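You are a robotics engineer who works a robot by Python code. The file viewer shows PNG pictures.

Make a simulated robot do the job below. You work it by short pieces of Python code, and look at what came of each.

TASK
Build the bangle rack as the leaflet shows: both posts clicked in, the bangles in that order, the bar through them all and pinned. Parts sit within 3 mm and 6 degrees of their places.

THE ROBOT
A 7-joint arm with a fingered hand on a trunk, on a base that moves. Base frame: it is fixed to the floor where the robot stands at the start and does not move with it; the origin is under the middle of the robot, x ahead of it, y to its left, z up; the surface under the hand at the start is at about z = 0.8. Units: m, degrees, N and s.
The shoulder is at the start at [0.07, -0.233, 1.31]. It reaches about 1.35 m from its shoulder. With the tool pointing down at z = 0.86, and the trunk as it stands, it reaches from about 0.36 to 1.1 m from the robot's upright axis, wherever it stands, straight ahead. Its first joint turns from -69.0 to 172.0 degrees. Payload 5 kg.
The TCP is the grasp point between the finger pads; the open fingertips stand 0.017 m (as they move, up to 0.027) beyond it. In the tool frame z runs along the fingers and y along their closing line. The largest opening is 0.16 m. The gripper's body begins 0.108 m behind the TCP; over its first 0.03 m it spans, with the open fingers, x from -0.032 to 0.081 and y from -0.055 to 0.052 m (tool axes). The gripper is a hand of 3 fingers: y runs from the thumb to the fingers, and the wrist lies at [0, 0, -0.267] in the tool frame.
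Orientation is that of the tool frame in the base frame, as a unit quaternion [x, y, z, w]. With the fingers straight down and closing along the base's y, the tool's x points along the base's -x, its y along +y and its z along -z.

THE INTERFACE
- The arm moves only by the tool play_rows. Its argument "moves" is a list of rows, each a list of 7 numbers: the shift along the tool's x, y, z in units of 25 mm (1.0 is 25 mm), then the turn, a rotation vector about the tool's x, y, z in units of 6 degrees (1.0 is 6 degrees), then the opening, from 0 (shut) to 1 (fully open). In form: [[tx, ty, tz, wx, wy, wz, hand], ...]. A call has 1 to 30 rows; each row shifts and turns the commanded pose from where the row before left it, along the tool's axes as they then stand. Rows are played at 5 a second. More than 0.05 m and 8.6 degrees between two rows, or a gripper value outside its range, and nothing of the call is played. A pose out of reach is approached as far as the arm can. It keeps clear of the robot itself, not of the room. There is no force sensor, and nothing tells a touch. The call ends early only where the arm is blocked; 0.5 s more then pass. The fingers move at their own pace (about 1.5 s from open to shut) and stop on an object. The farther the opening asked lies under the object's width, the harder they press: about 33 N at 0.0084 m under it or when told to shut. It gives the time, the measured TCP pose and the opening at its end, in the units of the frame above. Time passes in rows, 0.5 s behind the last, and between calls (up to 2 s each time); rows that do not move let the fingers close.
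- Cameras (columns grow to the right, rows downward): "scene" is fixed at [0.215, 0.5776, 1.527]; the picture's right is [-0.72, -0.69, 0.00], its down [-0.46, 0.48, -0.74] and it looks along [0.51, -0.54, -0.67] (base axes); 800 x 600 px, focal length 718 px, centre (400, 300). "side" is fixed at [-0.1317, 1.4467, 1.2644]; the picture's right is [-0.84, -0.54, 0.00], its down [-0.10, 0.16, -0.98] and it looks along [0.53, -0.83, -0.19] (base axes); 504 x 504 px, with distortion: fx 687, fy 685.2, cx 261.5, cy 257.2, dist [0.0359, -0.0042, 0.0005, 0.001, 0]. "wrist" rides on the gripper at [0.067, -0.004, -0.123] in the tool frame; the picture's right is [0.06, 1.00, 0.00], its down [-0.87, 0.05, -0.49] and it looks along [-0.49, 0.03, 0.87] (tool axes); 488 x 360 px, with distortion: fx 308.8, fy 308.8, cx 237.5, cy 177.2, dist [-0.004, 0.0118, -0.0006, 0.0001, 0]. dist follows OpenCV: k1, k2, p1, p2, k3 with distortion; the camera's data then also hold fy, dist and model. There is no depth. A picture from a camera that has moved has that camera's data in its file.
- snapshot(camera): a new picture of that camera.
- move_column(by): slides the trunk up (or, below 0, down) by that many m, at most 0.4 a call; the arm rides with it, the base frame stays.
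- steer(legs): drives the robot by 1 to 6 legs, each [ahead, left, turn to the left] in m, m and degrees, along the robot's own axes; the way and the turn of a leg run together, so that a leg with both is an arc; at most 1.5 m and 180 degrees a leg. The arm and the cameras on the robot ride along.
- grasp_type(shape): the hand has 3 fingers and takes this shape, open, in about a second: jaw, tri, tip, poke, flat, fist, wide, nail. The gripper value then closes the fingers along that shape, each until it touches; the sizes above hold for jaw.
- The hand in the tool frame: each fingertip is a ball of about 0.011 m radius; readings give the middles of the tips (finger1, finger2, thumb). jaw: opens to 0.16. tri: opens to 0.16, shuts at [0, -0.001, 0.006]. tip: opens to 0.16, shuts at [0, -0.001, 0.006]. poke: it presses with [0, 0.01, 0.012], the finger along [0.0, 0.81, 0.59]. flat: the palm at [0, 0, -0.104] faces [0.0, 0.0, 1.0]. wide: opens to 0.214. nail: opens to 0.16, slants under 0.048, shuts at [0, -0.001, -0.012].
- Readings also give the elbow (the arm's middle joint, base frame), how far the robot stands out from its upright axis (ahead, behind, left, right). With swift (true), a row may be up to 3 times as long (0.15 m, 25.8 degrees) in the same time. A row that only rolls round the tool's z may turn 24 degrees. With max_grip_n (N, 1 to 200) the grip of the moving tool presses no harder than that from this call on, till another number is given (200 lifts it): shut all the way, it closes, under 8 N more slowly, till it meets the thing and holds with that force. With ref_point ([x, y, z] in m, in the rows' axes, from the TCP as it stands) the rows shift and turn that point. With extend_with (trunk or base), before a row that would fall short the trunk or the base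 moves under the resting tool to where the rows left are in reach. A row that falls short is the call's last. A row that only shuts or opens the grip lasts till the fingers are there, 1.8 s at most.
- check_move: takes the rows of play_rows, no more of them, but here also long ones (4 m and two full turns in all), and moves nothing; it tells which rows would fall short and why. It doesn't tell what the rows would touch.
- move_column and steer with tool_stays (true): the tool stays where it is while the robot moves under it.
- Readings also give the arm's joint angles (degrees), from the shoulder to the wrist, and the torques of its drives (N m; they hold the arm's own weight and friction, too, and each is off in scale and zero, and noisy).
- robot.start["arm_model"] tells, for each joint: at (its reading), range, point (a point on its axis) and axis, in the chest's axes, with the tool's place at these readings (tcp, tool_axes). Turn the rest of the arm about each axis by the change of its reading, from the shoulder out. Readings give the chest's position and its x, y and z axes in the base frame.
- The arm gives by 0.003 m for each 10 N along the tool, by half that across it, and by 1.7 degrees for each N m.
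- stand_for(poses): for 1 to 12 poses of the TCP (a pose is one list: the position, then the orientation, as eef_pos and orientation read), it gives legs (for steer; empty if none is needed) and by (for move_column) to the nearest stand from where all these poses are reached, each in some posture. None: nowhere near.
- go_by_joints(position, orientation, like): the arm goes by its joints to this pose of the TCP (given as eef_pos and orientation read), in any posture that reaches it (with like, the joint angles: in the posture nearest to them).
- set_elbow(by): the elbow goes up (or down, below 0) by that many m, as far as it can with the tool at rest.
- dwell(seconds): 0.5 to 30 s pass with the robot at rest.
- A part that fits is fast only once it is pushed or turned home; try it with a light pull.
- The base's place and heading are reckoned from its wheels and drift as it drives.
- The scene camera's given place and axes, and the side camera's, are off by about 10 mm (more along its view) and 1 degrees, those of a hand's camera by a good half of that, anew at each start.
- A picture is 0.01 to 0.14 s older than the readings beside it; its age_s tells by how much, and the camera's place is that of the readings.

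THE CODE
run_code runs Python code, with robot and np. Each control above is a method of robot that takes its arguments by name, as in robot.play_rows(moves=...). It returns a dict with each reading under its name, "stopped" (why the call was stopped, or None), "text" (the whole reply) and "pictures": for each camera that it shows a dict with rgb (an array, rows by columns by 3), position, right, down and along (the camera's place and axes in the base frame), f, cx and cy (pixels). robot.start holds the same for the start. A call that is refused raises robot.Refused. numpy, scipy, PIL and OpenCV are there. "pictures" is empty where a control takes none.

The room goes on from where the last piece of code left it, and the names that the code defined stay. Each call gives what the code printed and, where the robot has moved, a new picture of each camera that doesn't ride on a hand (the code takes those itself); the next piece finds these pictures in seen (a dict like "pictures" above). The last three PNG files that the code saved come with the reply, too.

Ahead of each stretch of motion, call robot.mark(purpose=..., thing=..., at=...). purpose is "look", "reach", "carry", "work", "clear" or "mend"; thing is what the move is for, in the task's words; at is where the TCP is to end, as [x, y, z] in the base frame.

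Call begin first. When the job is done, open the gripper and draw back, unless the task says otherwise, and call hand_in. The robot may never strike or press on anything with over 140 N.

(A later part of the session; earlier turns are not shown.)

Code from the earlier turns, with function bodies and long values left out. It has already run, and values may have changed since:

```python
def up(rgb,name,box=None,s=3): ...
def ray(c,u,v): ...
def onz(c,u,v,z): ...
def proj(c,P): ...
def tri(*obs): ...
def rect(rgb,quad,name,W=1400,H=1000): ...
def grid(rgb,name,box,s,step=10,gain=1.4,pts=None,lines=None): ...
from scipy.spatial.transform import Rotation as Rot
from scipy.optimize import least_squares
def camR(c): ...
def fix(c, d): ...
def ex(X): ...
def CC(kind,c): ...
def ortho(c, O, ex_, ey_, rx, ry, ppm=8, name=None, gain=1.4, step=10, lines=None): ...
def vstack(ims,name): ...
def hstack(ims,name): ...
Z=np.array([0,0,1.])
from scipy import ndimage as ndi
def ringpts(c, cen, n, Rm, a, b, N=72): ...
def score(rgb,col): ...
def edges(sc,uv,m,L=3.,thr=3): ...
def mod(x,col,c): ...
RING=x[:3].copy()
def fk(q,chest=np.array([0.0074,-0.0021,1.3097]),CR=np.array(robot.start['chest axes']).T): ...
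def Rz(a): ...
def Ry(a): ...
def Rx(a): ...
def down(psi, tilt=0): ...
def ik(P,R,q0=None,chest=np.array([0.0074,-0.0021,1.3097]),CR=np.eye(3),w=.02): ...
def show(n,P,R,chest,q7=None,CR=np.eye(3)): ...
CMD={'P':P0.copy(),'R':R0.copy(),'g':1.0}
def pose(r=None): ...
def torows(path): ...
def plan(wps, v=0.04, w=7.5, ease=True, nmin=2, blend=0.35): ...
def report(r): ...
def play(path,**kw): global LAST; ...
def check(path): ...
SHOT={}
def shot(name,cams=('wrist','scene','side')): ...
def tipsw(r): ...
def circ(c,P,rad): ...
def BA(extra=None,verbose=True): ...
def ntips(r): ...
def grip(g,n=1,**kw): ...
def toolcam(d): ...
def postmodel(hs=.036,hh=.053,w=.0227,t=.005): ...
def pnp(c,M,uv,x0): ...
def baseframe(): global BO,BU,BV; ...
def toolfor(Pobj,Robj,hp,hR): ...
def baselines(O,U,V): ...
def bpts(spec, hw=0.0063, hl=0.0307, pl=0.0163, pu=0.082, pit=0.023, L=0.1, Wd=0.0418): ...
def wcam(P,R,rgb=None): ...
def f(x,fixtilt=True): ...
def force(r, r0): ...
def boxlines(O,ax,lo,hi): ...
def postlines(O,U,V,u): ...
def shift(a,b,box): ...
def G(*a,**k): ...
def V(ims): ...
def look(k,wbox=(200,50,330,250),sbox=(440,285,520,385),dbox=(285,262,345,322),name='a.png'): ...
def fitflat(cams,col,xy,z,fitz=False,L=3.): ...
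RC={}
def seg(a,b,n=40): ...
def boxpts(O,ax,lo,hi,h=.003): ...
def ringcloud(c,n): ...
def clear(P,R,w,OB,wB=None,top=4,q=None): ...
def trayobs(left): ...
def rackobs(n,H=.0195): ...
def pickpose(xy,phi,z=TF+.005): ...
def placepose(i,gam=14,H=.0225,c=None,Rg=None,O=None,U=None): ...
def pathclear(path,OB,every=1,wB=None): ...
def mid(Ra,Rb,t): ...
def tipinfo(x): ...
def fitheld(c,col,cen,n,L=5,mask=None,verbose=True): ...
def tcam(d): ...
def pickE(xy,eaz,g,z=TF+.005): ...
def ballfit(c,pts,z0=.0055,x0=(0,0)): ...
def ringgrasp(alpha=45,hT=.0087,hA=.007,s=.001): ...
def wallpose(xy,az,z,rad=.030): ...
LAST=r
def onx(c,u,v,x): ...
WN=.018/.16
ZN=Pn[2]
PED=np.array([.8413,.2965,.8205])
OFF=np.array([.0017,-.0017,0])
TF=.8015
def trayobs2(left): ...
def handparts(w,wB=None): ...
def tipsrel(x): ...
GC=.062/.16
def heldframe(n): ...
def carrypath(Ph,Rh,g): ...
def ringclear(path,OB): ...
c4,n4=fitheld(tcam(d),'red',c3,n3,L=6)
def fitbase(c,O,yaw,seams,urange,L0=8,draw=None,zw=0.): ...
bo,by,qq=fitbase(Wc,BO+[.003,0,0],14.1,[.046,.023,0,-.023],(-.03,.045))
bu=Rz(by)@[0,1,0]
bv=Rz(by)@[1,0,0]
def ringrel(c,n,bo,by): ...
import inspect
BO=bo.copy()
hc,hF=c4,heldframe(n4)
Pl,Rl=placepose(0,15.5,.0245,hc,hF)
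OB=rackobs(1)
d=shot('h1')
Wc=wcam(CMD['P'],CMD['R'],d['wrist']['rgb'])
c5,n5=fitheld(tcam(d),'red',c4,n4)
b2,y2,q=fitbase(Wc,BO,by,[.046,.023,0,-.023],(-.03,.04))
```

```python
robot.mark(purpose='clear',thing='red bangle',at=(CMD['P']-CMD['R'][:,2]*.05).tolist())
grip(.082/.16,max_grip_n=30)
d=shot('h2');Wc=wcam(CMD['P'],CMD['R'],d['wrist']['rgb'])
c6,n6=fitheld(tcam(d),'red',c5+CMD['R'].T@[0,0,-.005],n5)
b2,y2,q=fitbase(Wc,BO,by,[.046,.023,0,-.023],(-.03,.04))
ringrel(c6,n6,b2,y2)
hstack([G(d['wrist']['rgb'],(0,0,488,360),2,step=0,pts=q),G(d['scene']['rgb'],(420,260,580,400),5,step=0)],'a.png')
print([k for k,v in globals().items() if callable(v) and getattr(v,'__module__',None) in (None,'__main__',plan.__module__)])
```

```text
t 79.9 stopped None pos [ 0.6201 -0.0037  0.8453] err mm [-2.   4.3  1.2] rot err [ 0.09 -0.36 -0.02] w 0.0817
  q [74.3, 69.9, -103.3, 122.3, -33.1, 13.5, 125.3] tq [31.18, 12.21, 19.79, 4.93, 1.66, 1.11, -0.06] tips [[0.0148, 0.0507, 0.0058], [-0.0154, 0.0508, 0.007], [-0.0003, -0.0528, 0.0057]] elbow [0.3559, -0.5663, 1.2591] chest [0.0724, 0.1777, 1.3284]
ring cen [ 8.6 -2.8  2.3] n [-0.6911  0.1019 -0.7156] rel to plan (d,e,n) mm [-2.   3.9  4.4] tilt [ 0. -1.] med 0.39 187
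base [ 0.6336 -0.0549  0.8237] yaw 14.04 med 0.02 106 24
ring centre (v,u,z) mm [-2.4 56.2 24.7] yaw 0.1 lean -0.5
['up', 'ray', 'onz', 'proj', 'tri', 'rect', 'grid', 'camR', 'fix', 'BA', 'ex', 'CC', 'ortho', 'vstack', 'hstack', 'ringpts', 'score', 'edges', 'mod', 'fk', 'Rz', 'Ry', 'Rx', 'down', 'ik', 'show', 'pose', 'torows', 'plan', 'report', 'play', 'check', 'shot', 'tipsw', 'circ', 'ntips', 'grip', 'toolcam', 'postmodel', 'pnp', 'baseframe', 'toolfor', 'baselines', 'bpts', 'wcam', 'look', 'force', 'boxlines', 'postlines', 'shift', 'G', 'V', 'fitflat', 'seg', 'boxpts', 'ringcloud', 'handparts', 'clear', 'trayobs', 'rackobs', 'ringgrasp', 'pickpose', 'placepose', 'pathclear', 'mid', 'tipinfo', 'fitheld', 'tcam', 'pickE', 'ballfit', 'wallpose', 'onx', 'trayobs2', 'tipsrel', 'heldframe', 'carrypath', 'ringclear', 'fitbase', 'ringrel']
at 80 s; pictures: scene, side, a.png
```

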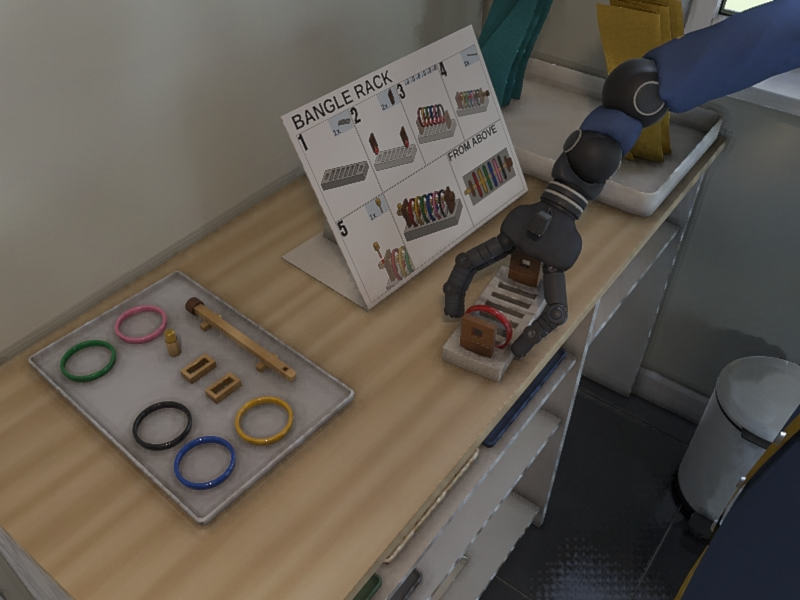

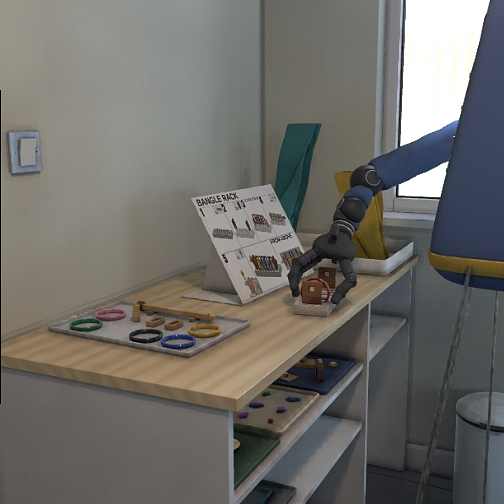

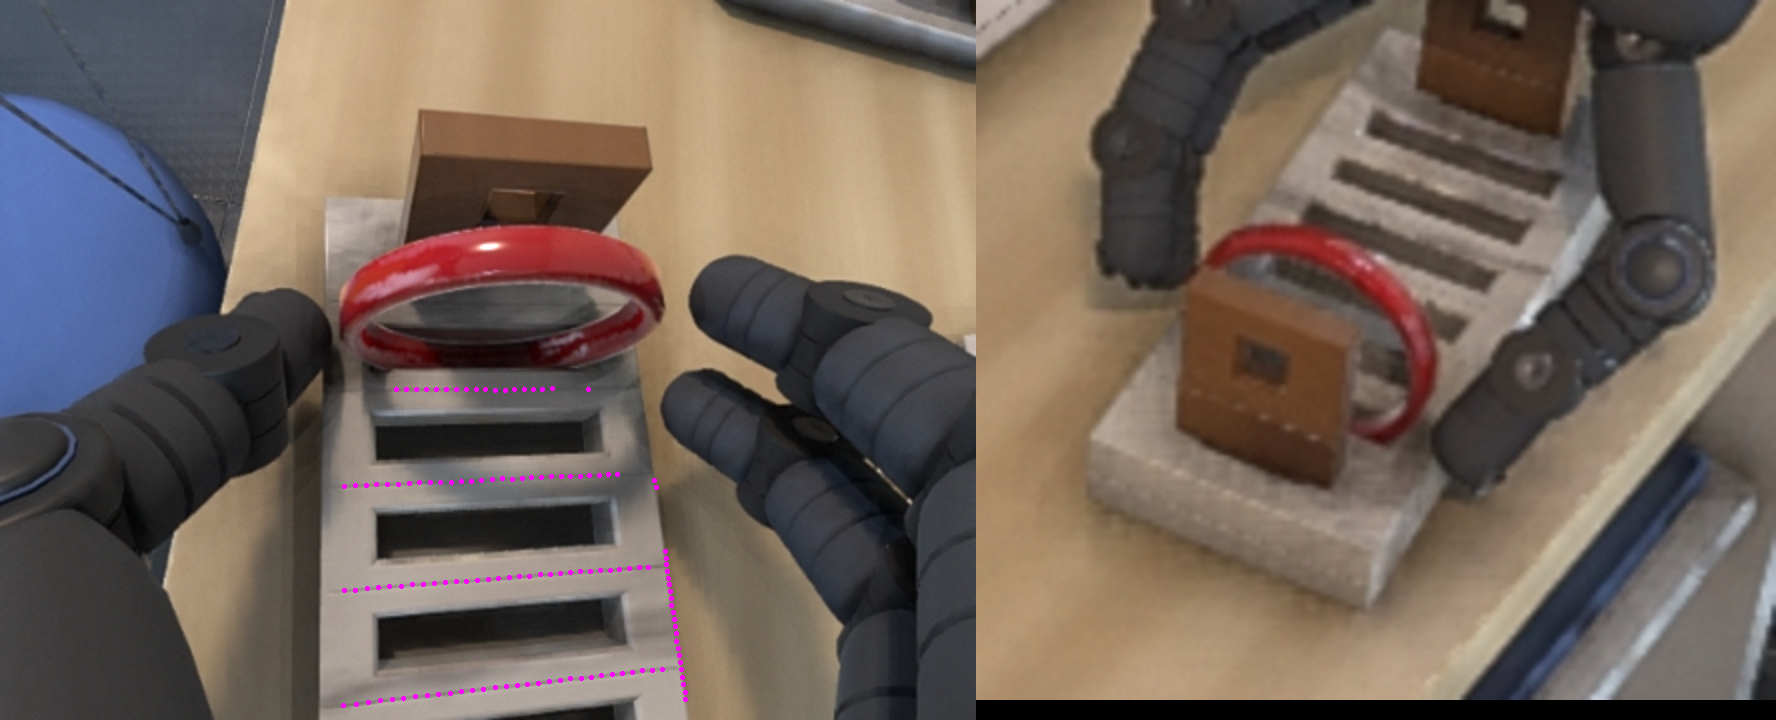

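```python
d=shot('h3');Wc=wcam(CMD['P'],CMD['R'],d['wrist']['rgb'])
c6,n6=fitheld(tcam(d),'red',c6,n6)
b2,y2,q=fitbase(Wc,BO,by,[.046,.023,0,-.023],(-.03,.04))
ringrel(c6,n6,b2,y2)
F=Rz(y2)
def rectl(u,hv,hu,z): return proj(Wc,b2+np.array([[-hv,u-hu,z],[hv,u-hu,z],[hv,u+hu,z],[-hv,u+hu,z],[-hv,u-hu,z]])@F.T)
L=[rectl((2.5-i)*.023,.030,.0055,0) for i in range(1,4)]
uv,m=ringpts(tcam(d),c6,n6,*RING,N=120)
vstack([G(d['wrist']['rgb'],(155,100,345,290),7,step=10,gain=2.2)],'a.png')
vstack([G(d['wrist']['rgb'],(155,100,345,290),7,step=0,gain=2.2,lines=L,pts=uv)],'b.png')
```

```text
ring cen [ 8.5 -2.8  2.5] n [-0.6892  0.1005 -0.7176] rel to plan (d,e,n) mm [-2.1  3.7  4.4] tilt [-0.1 -0.8] med 0.47 188
base [ 0.6336 -0.0549  0.8237] yaw 14.04 med 0.02 105 24
ring centre (v,u,z) mm [-2.4 56.2 24.5] yaw 0.0 lean -0.4
at 80 s; pictures: a.png, b.png
```

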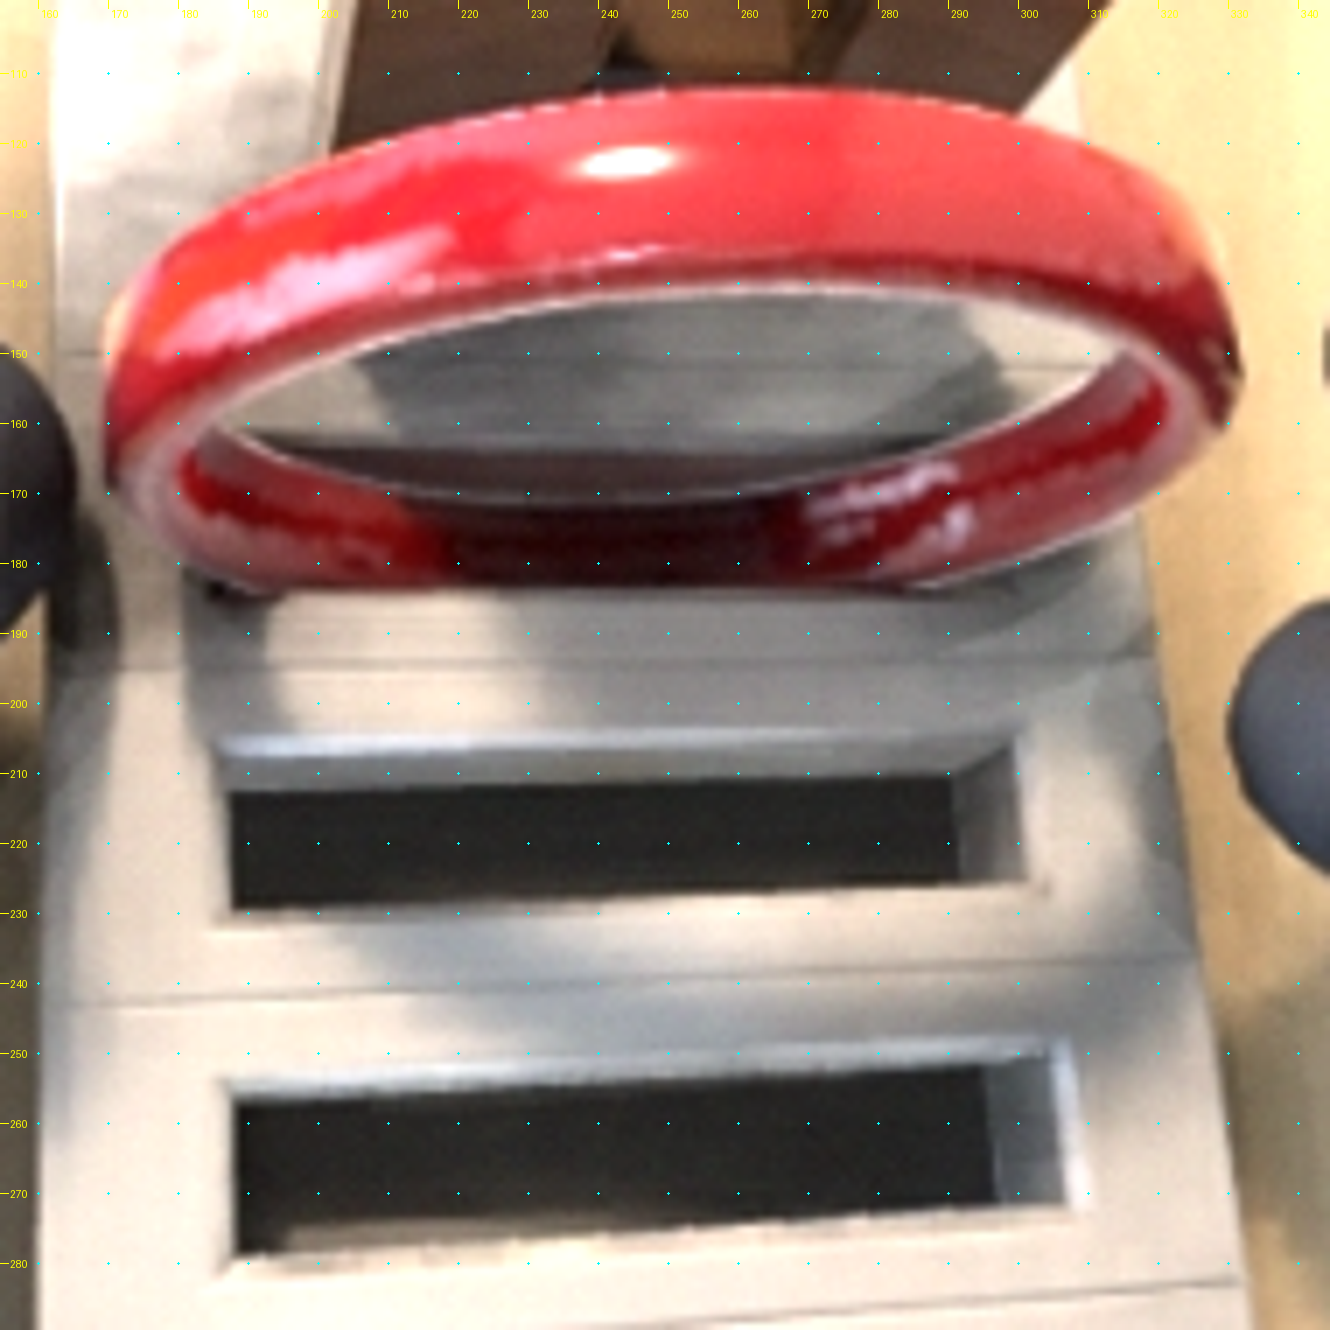

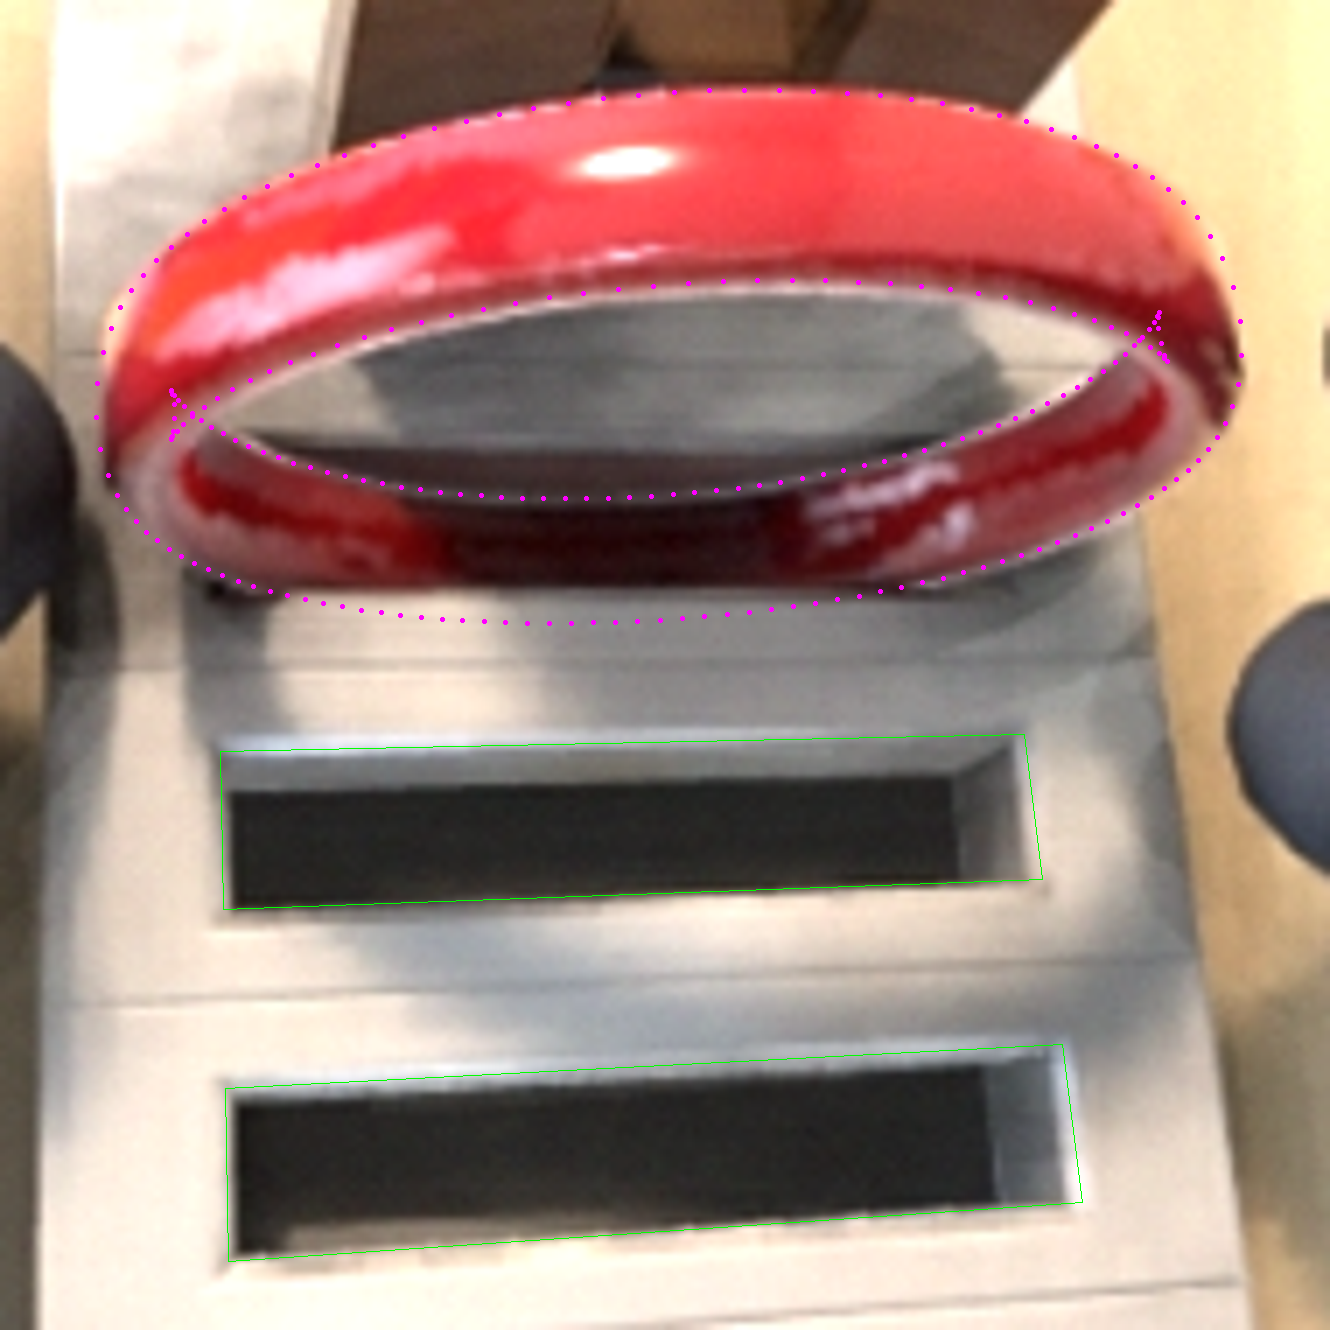

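```python
def rel(p): return ((p-b2)@F*1e3).round(1)
def onzz(uv,z): return rel(onz(Wc,uv,b2[2]+z)) 
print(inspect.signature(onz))
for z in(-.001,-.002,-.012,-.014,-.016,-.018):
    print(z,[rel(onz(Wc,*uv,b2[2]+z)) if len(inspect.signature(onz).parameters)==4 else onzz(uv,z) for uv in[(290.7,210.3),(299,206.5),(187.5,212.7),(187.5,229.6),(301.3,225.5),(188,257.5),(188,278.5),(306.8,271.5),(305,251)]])
print('cam',rel(Wc['position']))
```

```text
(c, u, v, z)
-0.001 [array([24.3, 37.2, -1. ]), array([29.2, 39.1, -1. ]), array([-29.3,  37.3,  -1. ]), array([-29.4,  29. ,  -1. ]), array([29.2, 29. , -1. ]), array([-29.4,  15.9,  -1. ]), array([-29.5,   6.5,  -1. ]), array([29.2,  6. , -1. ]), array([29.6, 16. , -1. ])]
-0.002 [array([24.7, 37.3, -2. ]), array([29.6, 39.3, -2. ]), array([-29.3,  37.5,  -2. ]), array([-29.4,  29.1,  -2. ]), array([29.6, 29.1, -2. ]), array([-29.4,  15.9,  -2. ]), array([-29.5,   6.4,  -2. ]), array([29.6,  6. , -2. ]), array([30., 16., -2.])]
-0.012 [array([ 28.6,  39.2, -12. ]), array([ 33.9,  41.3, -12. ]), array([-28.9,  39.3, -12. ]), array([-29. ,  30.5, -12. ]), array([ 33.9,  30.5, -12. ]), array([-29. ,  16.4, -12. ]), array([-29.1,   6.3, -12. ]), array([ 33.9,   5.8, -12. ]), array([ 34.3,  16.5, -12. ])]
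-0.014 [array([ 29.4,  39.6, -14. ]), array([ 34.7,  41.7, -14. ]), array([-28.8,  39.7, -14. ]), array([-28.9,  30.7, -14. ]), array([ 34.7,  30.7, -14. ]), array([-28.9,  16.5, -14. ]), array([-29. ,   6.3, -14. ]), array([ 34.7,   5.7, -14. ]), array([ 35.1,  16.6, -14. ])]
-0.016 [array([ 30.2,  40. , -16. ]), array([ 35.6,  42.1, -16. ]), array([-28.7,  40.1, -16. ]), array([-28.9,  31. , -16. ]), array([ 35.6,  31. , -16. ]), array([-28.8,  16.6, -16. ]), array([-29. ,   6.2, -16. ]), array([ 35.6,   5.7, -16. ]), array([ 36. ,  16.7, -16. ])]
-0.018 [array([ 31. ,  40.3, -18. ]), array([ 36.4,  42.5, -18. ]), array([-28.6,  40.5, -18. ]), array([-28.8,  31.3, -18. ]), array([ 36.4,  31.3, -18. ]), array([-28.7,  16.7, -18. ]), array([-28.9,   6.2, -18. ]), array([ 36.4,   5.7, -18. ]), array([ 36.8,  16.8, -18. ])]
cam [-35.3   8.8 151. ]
at 80 s; pictures: none, as the robot has not moved
```

```python
print(list(SHOT.keys()))
for k,v in SHOT.items():
    r=v['r']
    if r is not None: print(k,np.round(r['eef_pos'],3),round(r['opening'],4) if 'opening' in r else [x for x in r.keys()][:0])
print(LAST.keys())
print(RC,OFF,TF,ZN,WN,PED,GC)
```

```text
['A1', 'A2', 'A3', 'A4', 'A5', 'A6', 'A7', 'A8', 'B1', 'B2', 'B3', 'B4', 'B5', 'R1', 'R2', 'R3', 'R4', 'R5', 'R6', 'R7', 'N1', 'N2', 'N3', 'N4', 'N5', 'N6', 'N7', 'N8', 'N9', 'N10', 'N11', 'N12', 'N13', 'N14', 'h0', 'h1', 'h2', 'h3']
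A1 [0.81  0.298 0.916] []
A2 [0.809 0.296 0.861] []
A3 [0.809 0.296 0.86 ] []
A4 [0.81  0.297 0.892] []
A5 [0.612 0.029 0.888] []
A6 [0.611 0.028 0.869] []
A7 [0.611 0.027 0.866] []
A8 [0.612 0.028 0.868] []
B1 [0.86  0.299 0.861] []
B2 [ 0.649 -0.132  0.888] []
B3 [ 0.648 -0.132  0.87 ] []
B4 [ 0.65  -0.132  0.865] []
B5 [ 0.65  -0.131  0.868] []
R1 [0.906 0.386 0.858] []
R2 [0.905 0.388 0.828] []
R3 [0.905 0.388 0.827] []
R4 [0.905 0.388 0.841] []
R5 [0.907 0.389 0.826] []
R6 [0.906 0.39  0.826] []
R7 [0.907 0.389 0.832] []
N1 [0.924 0.372 0.846] []
N2 [0.924 0.372 0.846] []
N3 [0.927 0.37  0.808] []
N4 [0.928 0.37  0.803] []
N5 [0.927 0.37  0.803] []
N6 [0.927 0.37  0.802] []
N7 [0.926 0.369 0.823] []
N8 [0.926 0.369 0.823] []
N9 [0.862 0.28  0.818] []
N10 [0.841 0.297 0.856] []
N11 [0.84  0.302 0.833] []
N12 [0.841 0.3   0.832] []
N13 [0.841 0.299 0.855] []
N14 [ 0.616 -0.006  0.866] []
h0 [ 0.616 -0.006  0.866] []
h1 [ 0.62  -0.004  0.846] []
h2 [ 0.62  -0.004  0.845] []
h3 [ 0.62  -0.004  0.845] []
dict_keys(['stopped', 'text', 'time', 'eef_pos', 'orientation', 'gripper_width', 'shape', 'fingertips', 'joint angles', 'joint torques', 'elbow', "joints allow a turn about the tool's z of", 'trunk travel left (down, up)', 'robot x, y, heading', 'stands out', 'chest position', 'chest axes', 'pictures'])
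{'blue': array([0.7368, 0.38  , 0.8097]), 'black': array([0.8202, 0.3846, 0.8097]), 'red': array([0.904 , 0.3885, 0.8097]), 'green': array([0.9893, 0.3934, 0.8097]), 'yellow': array([0.7356, 0.2922, 0.8097]), 'pink': array([1.0002, 0.3058, 0.8097])} [ 0.0017 -0.0017  0.    ] 0.8015 0.7992684130925214 0.11249999999999999 [0.8413 0.2965 0.8205] 0.3875
at 80 s; pictures: none, as the robot has not moved
```

```python
ims=[]
for k in('N4','N6','N9'):
    d=SHOT[k];print(k,d['r']['fingertips'],d['r']['gripper_width'])
    ims.append(V([G(d['scene']['rgb'],(40,230,300,450),2.2,step=0),G(d['side']['rgb'],(60,250,240,360),3.18,step=0),G(d['wrist']['rgb'],(0,0,488,360),1.17,step=0)]))
hstack(ims,'a.png')
```

```text
N4 [[0.015, 0.0198, -0.0113], [-0.0146, 0.0199, -0.0103], [-0.0008, -0.021, -0.0131]] 0.0176
N6 [[0.0147, 0.014, -0.0127], [-0.015, 0.0141, -0.0116], [0.0005, -0.0158, -0.0142]] 0.0093
Traceback (most recent call last):
  File "code73", line 4, in <module>
    ims.append(V([G(d['scene']['rgb'],(40,230,300,450),2.2,step=0),G(d['side']['rgb'],(60,250,240,360),3.18,step=0),G(d['wrist']['rgb'],(0,0,488,360),1.17,step=0)]))
                    ~^^^^^^^^^
KeyError: 'scene'
at 80 s; pictures: none, as the robot has not moved
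```

```python
print({k:[c for c in SHOT[k] if c!='r'] for k in SHOT if k[0]=='N'})
ims=[]
for k in('N3','N4','N9'):
    d=SHOT[k]
    ims.append(V([G(d[c]['rgb'],b,s,step=0) for c,b,s in(('scene',(40,230,300,450),2.2),('side',(60,250,240,360),3.18),('wrist',(0,0,488,360),1.17)) if c in d]))
hstack(ims,'a.png')
```

```text
{'N1': ['wrist', 'scene', 'side'], 'N2': ['wrist', 'scene', 'side'], 'N3': ['wrist', 'scene', 'side'], 'N4': ['wrist', 'scene', 'side'], 'N5': ['wrist'], 'N6': ['wrist'], 'N7': ['wrist', 'scene', 'side'], 'N8': ['wrist'], 'N9': ['wrist', 'scene', 'side'], 'N10': ['wrist', 'scene', 'side'], 'N11': ['wrist', 'scene', 'side'], 'N12': ['wrist'], 'N13': ['wrist'], 'N14': ['wrist', 'scene', 'side']}
at 80 s; pictures: a.png
```

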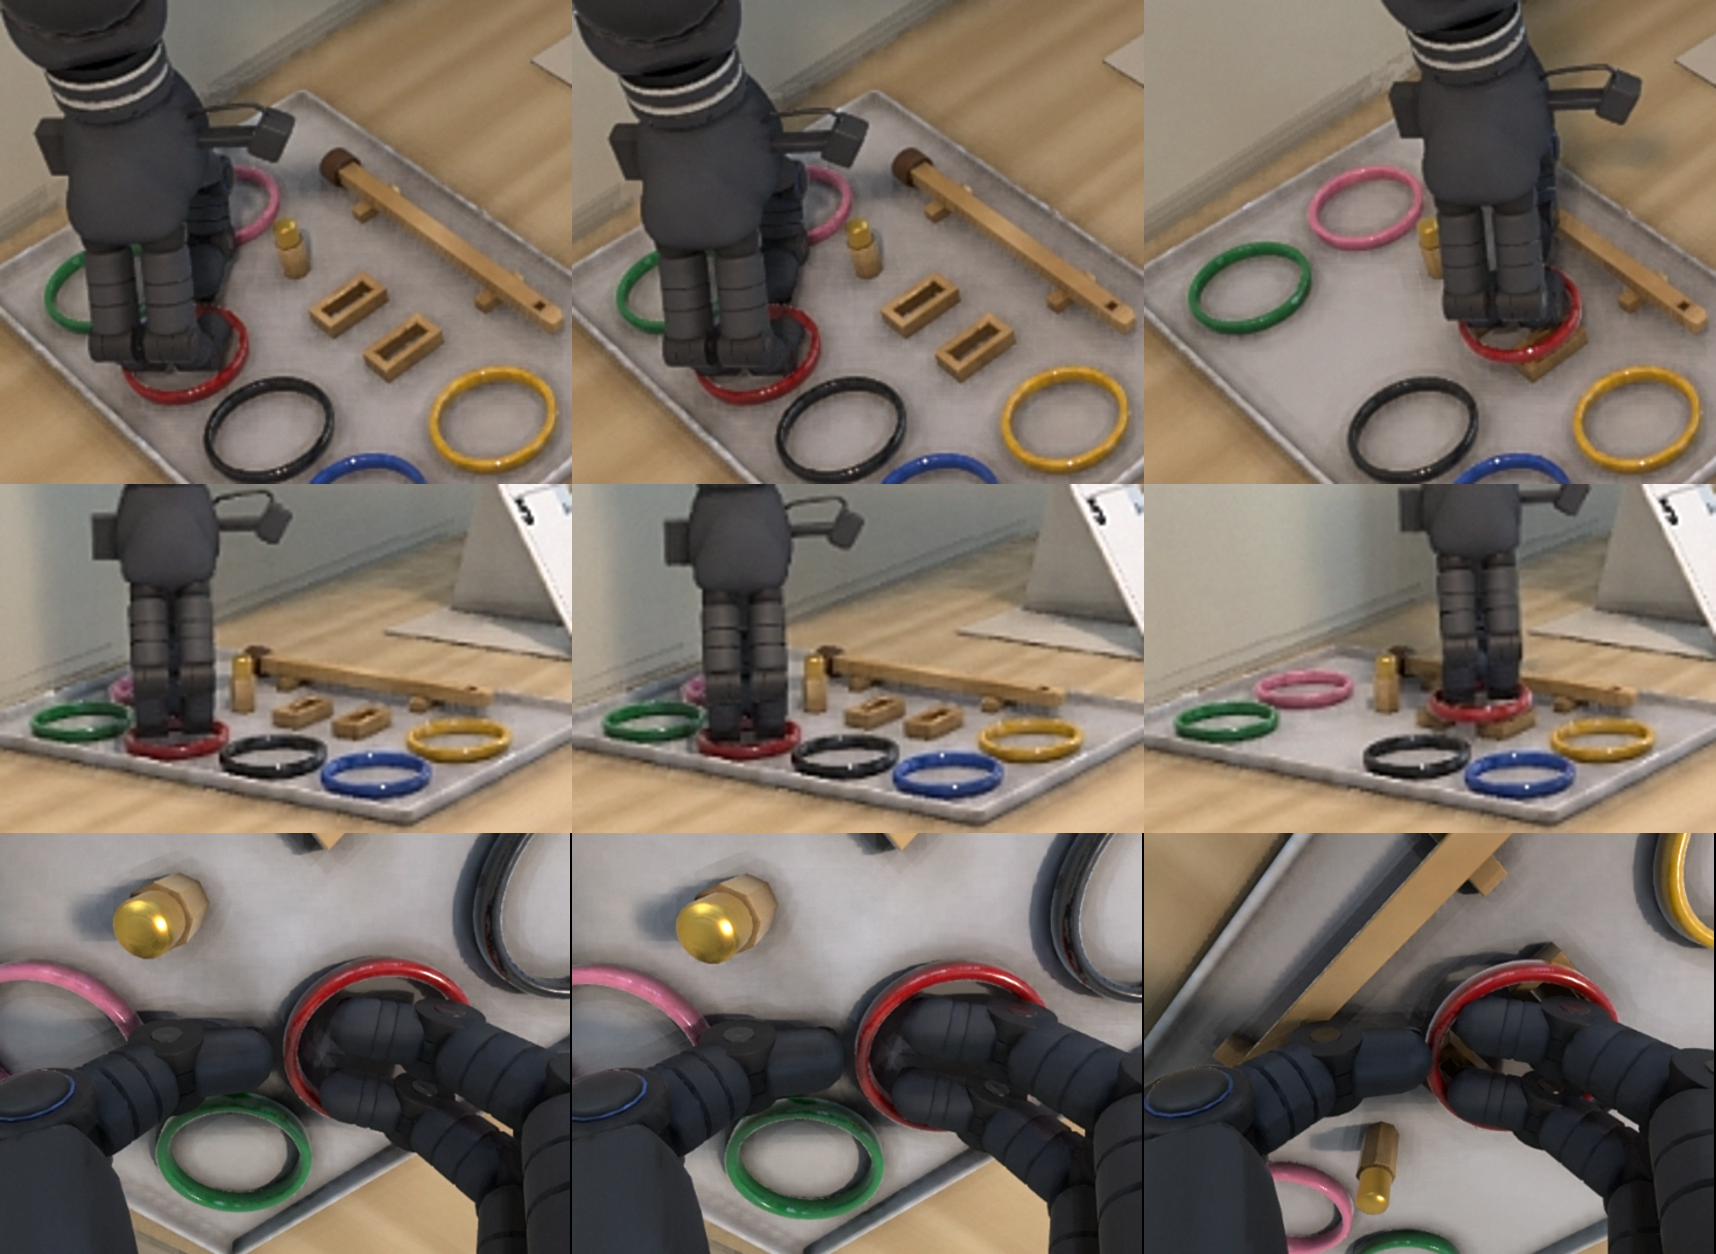

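```python
handparts_jaw=handparts
def handparts(w,wB=None):
    if w>=.048: return handparts_jaw(w,wB)
    t=np.clip((.048-w)/.030,0,1.1);out=[]
    for nm,x_,sg,rr in(('1',.015,1,.0103),('2',-.015,1,.0103),('T',0,-1,.0117)):
        y=w/2+.011+(.001 if sg<0 else 0)
        tip=np.array([x_,sg*y,.0055-.0175*t]);an=np.radians(28+36*t);dip=tip+.028*np.array([0,sg*np.sin(an),-np.cos(an)])
        pip=np.array([x_,sg*(.065),-.053-.007*t]);mcp=[x_,sg*.032,-.108];k=np.array([.0045,0,0])
        out+=[(tip,dip,rr,nm+'tip'),(dip-k,dip+k,rr+.002,nm+'dip'),(dip,pip,.0125,nm+'mid'),(pip-k,pip+k,.016,nm+'pip'),(pip,mcp,.0145,nm+'prox')]
    return out+handparts_jaw(.06)[-4:]
left=['yellow','green','blue','pink','black']
for j,c in enumerate(left):
    OB=trayobs2(left[j+1:])
    print(c,[(az,)+clear(*wallpose(RC[c]+OFF,az,ZN,.0303),.018,OB,top=1)[0][:2] for az in range(180,400,15)])
```

```text
yellow [(180, -7.2, 'rim'), (195, -6.6, 'rim'), (210, -4.3, 'rim'), (225, 0.6, 'rim'), (240, 5.0, 'rim'), (255, 18.7, 'rim'), (270, -0.0, 'bar'), (285, -11.2, 'bar'), (300, -11.2, 'bar'), (315, -10.9, 'bar'), (330, 2.3, 'bar'), (345, -6.5, 'hold'), (360, -7.8, 'hold'), (375, -7.3, 'hold'), (390, -1.5, 'hold')]
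green [(180, 21.8, 'rim'), (195, 18.8, 'rim'), (210, 17.1, 'rim'), (225, 8.1, 'pin'), (240, 5.1, 'pink'), (255, -5.2, 'pink'), (270, -10.3, 'pink'), (285, -9.9, 'pink'), (300, -4.2, 'pink'), (315, 3.7, 'rim'), (330, 1.0, 'rim'), (345, -2.4, 'rim'), (360, -3.6, 'rim'), (375, -3.0, 'rim'), (390, -0.3, 'rim')]
blue [(180, -5.1, 'rim'), (195, -4.5, 'rim'), (210, -2.0, 'rim'), (225, 1.4, 'rim'), (240, 8.2, 'rim'), (255, 16.2, 'black'), (270, 19.6, 'black'), (285, 20.9, 'black'), (300, 10.2, 'hold'), (315, 1.9, 'hold'), (330, 1.3, 'black'), (345, -9.1, 'black'), (360, -10.2, 'black'), (375, -11.4, 'black'), (390, -4.8, 'black')]
pink [(180, -12.8, 'pin'), (195, -8.8, 'pin'), (210, 9.6, 'bar'), (225, -6.8, 'bar'), (240, -11.5, 'bar'), (255, -7.8, 'bar'), (270, 11.4, 'bar'), (285, 20.7, 'rim'), (300, 9.1, 'rim'), (315, 1.4, 'rim'), (330, -2.7, 'rim'), (345, -5.8, 'rim'), (360, -6.9, 'rim'), (375, -6.3, 'rim'), (390, -3.9, 'rim')]
black [(180, 22.5, 'rim'), (195, 19.4, 'rim'), (210, 17.7, 'rim'), (225, 17.5, 'rim'), (240, 3.9, 'hold'), (255, -6.9, 'hold'), (270, -8.3, 'hold'), (285, -1.0, 'hold'), (300, -4.9, 'hold'), (315, -2.8, 'hold'), (330, 11.0, 'hold'), (345, 18.7, 'rim'), (360, 21.2, 'rim'), (375, 19.4, 'rim'), (390, 5.0, 'rim')]
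at 80 s; pictures: none, as the robot has not moved
```

```python
BO=b2.copy();by=y2;BU=Rz(by)@[0,1,0];BV=Rz(by)@[1,0,0]
AZ={'yellow':255,'green':207,'blue':280,'pink':285,'black':350}
PED=np.array([.8413,.3003,.8205])
def leavepath(col):
    P0,R0=CMD['P'],CMD['R'];Pw,Rw=wallpose(RC[col]+OFF,AZ[col],.845,.0303)
    a=P0+Z*.022-R0[:,2]*.012;b=P0+Z*.075-R0[:,2]*.005
    m=(b+Pw)/2;m[2]=.945
    return plan([(a,R0,.09/.16),(b,mid(R0,Rw,.05),.09/.16),(m,mid(R0,Rw,.6),.05/.16),(Pw+Z*.04,mid(R0,Rw,.98),WN),(Pw,Rw,WN)],w=7.5)
path=leavepath('yellow');check(path)
pathclear(path,{**rackobs(1,.022),**trayobs2(left)})
robot.mark(purpose='reach',thing='yellow bangle',at=path[-1][0].tolist())
play(path,max_grip_n=30)
d=shot('y1');Wc=wcam(CMD['P'],CMD['R'],d['wrist']['rgb'])
x,e=fitflat([Wc],'yellow',(RC['yellow']+OFF)[:2],.807,True,L=8);print(x,e,x-RC['yellow']-OFF)
hstack([G(d['wrist']['rgb'],(0,0,488,360),2,step=0,pts=ringpts(Wc,x,Z,*RING)[0]),G(d['scene']['rgb'],(420,230,580,390),4.5,step=0)],'a.png')
```

```text
15 every row is in reach
fingertips at the last pose, as now bent (base frame): [[0.727, 0.318, 0.84], [0.756, 0.31, 0.84], [0.715, 0.214, 0.841]]
[(6.6, 'r0', 'Ttip', 0), (12.7, 'base', 'Ttip', 0), (23.9, 'postP', 'Tnail', 4), (36.3, 'bar', 'Ttip', 14), (37.2, 'yellow', '2tip', 14), (38.5, 'postN', 'palm', 0)]
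t 83.4 stopped None pos [0.7299 0.2659 0.845 ] err mm [0.4 4.7 0. ] rot err [ 0.08 -0.24 -0.29] w 0.0187
  q [96.6, 11.2, -113.2, 104.5, -67.4, 0.4, 107.3] tq [55.6, 3.67, 21.69, -3.52, -0.47, 0.15, 0.04] tips [[0.0149, 0.0178, -0.0119], [-0.0152, 0.0185, -0.012], [-0.0002, -0.0214, -0.0144]] elbow [0.698, -0.1266, 1.3725] chest [0.0762, 0.1812, 1.3226]
[0.7364 0.2908 0.8102] 0.24478795122481284 [-0.0009  0.0003  0.0005]
at 83 s; pictures: scene, side, a.png
```

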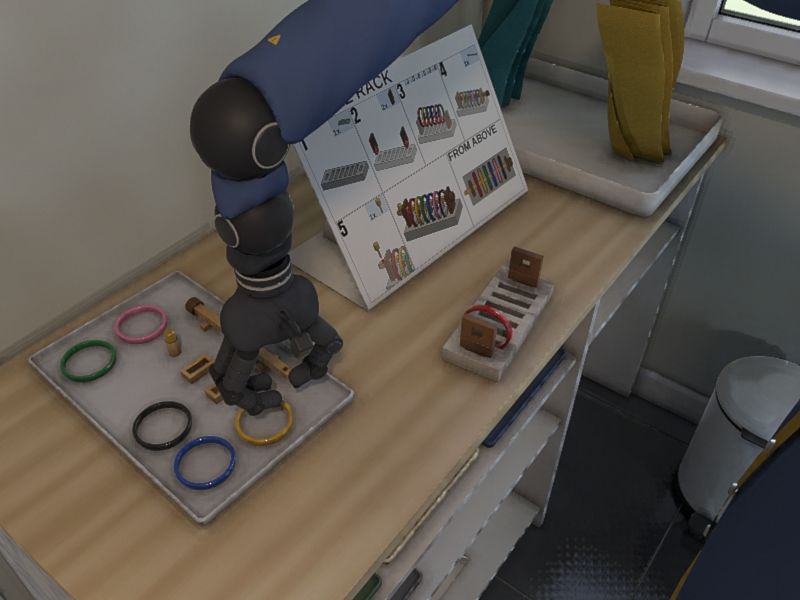

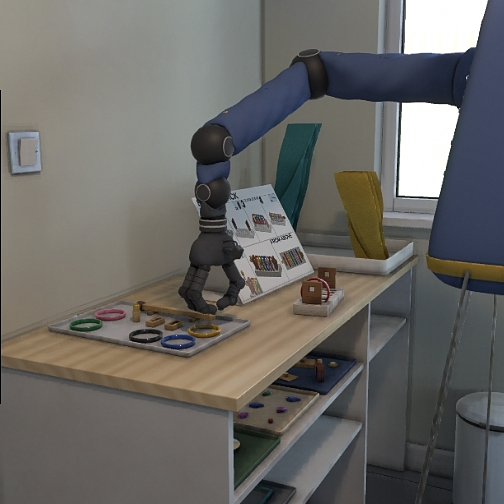

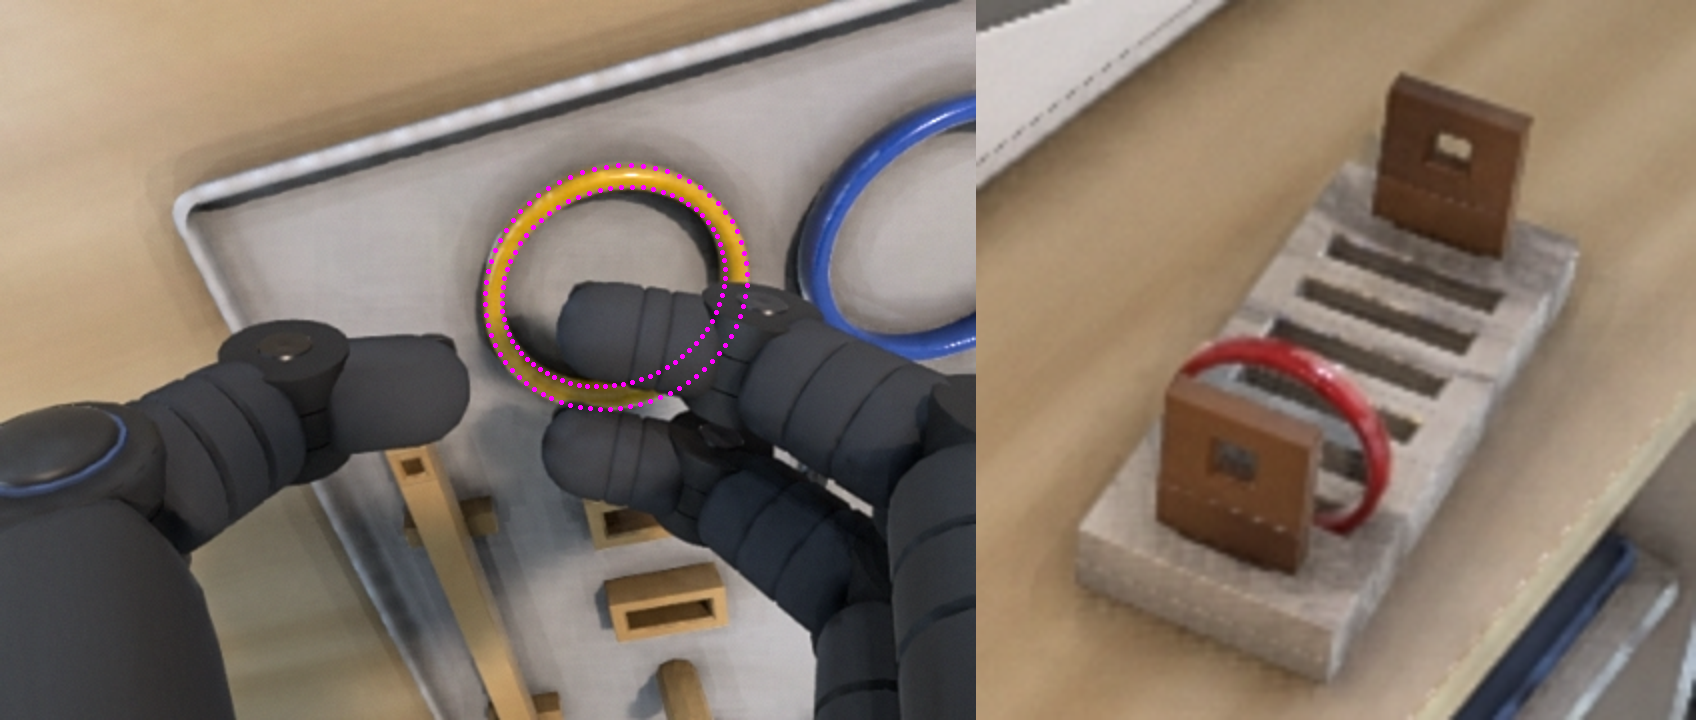

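```python
def rpose(r): return np.array(r['eef_pos']),Rot.from_quat(r['orientation']).as_matrix()
for k,col in(('N1','red'),('N2','red'),('N3','red'),('N4','red'),('y1','yellow')):
    dd=SHOT[k];P,R=rpose(dd['r']);W_=wcam(P,R,dd['wrist']['rgb'])
    xx,e=fitflat([W_],col,RC[col][:2]+[0,.002],.809,True,L=8);print(k,P.round(4),xx.round(4),'TCP over ring',round((P[2]-xx[2])*1e3,1),round(e,2), 'chest z',dd['r']['chest position'][2])
for k in('N5','N6'):print(k,SHOT[k]['r']['eef_pos'])
```

```text
N1 [0.9239 0.3721 0.8465] [0.9043 0.3917 0.809 ] TCP over ring 37.5 0.32 chest z 1.3237
N2 [0.9239 0.3721 0.8465] [0.9048 0.3917 0.8103] TCP over ring 36.2 0.39 chest z 1.3237
N3 [0.9271 0.3699 0.8078] [0.9055 0.3913 0.8125] TCP over ring -4.7 0.43 chest z 1.3469
N4 [0.9276 0.37   0.8031] [0.9061 0.3914 0.8112] TCP over ring -8.1 0.39 chest z 1.3469
y1 [0.7299 0.2659 0.845 ] [0.7371 0.2954 0.8104] TCP over ring 34.6 0.23 chest z 1.3226
N5 [0.9274, 0.37, 0.8027]
N6 [0.9269, 0.37, 0.8019]
at 83 s; pictures: none, as the robot has not moved
```

```python
def wallpick(col,x,zn):
    Pw,Rw=wallpose(x,AZ[col],zn,.0303)
    robot.mark(purpose='reach',thing=col+' bangle',at=Pw.tolist())
    r=play(plan([(Pw+Z*.02,Rw,WN),(Pw,Rw,WN)],v=.011),max_grip_n=30)
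    return r
r=wallpick('yellow',x,.8008)
d=shot('y2');hstack([G(d['wrist']['rgb'],(0,0,488,360),2,step=0),G(d['scene']['rgb'],(190,300,350,460),4.5,step=0)],'a.png')
P,R=rpose(r);W_=wcam(P,R,d['wrist']['rgb']);xx,e=fitflat([W_],'yellow',[.7371,.2954],.81,True,L=6);print(xx,(xx-P)@R*1e3)
P,R=rpose(SHOT['N4']['r']);print((np.array([0.9061,0.3914,0.8112])-P)@R*1e3)
```

```text
t 85.1 stopped None pos [0.7294 0.2646 0.8031] err mm [0.8 3.1 2.3] rot err [ 0.2  -0.26 -0.29] w 0.0177
  q [93.3, 10.7, -114.5, 102.6, -66.0, -2.4, 105.9] tq [54.87, 2.36, 20.09, -0.93, -0.44, 0.24, 0.0] tips [[0.0153, 0.0202, -0.012], [-0.0148, 0.0198, -0.0124], [0.0009, -0.0212, -0.0131]] elbow [0.6969, -0.1229, 1.342] chest [0.0761, 0.1813, 1.3226]
[0.7375 0.2939 0.811 ] [-0.131  30.4615 -7.7194]
[-0.0104 30.325  -8.137 ]
at 85 s; pictures: scene, side, a.png
```

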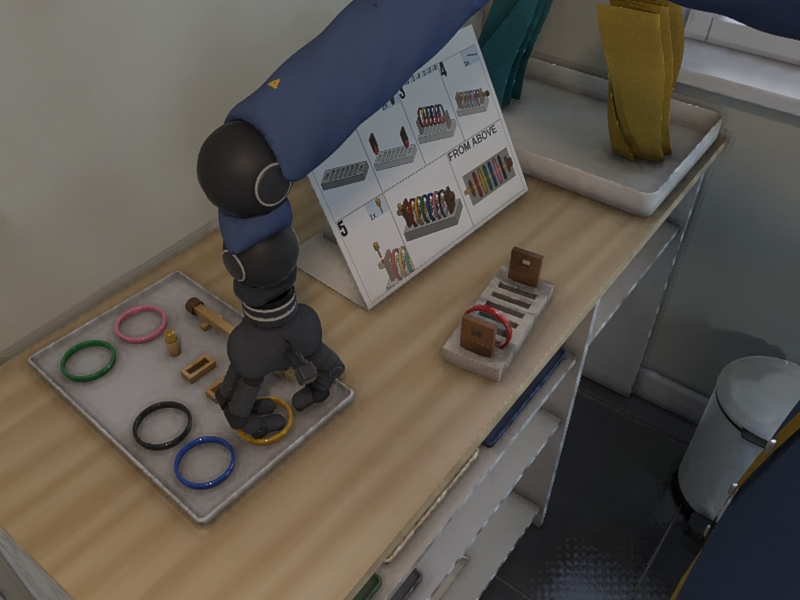

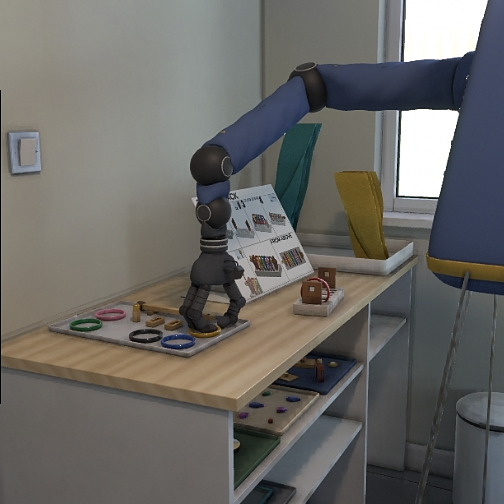

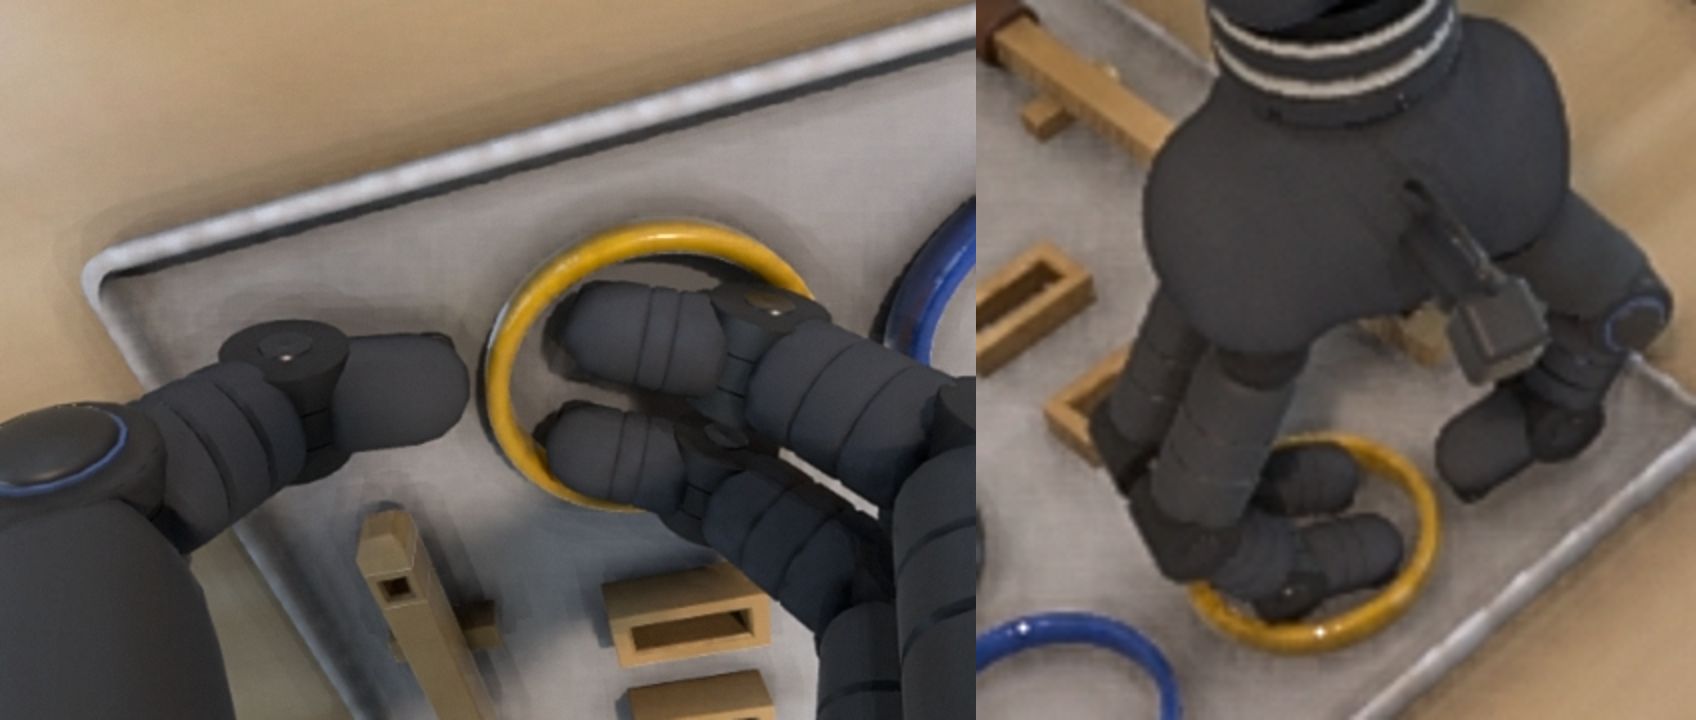

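```python
def wallshut(col,dz=0.):
    P,R=CMD['P']-Z*dz,CMD['R']
    robot.mark(purpose='reach',thing=col+' bangle',at=P.tolist())
    r=play(([(P,R,WN)] if dz else [])+[(P,R,0.)],max_grip_n=5)
    robot.mark(purpose='carry',thing=col+' bangle',at=(P+Z*.024).tolist())
    return play([(P+Z*h,R,0.) for h in(.006,.014,.022,.030)],max_grip_n=5)
r=wallshut('yellow',.0012)
d=shot('y3');c_,n_=fitheld(tcam(d),'yellow',np.array([-.0005,.0297,-.007]),[0,0,-1],L=4)
hstack([G(d['wrist']['rgb'],(0,0,488,360),2,step=0,pts=ringpts(tcam(d),c_,n_,*RING)[0]),G(d['side']['rgb'],(150,270,260,360),8,step=0)],'a.png')
```

```text
t 86.0 stopped None pos [0.7297 0.2651 0.8034] err mm [1.1 3.6 3.8] rot err [ 0.2  -0.26 -0.29] w 0.0076
  q [93.3, 10.7, -114.5, 102.5, -66.0, -2.5, 105.8] tq [54.28, 2.78, 17.95, -1.77, -1.22, 0.49, 0.1] tips [[0.0143, 0.0144, -0.0111], [-0.0148, 0.0146, -0.0107], [0.0001, -0.0158, -0.0124]] elbow [0.6969, -0.1229, 1.342] chest [0.0757, 0.1814, 1.3226]
t 87.2 stopped None pos [0.7281 0.2652 0.8321] err mm [-0.5  3.7  2.5] rot err [ 0.2  -0.26 -0.29] w 0.0069
  q [95.0, 11.4, -112.9, 104.1, -67.6, -1.1, 106.7] tq [55.57, 1.54, 20.26, -3.5, -0.57, 0.26, 0.08] tips [[0.0146, 0.0136, -0.0118], [-0.015, 0.0128, -0.0106], [0.0008, -0.0155, -0.014]] elbow [0.6928, -0.1266, 1.3557] chest [0.0759, 0.1813, 1.3226]
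ring cen [-0.5 29.1 -6. ] n [-0.0026  0.0882 -0.9961] rel to plan (d,e,n) mm [28.1 -0.7 19.8] tilt [ 5.5 38.4] med 0.27 137
at 87 s; pictures: scene, side, a.png
```

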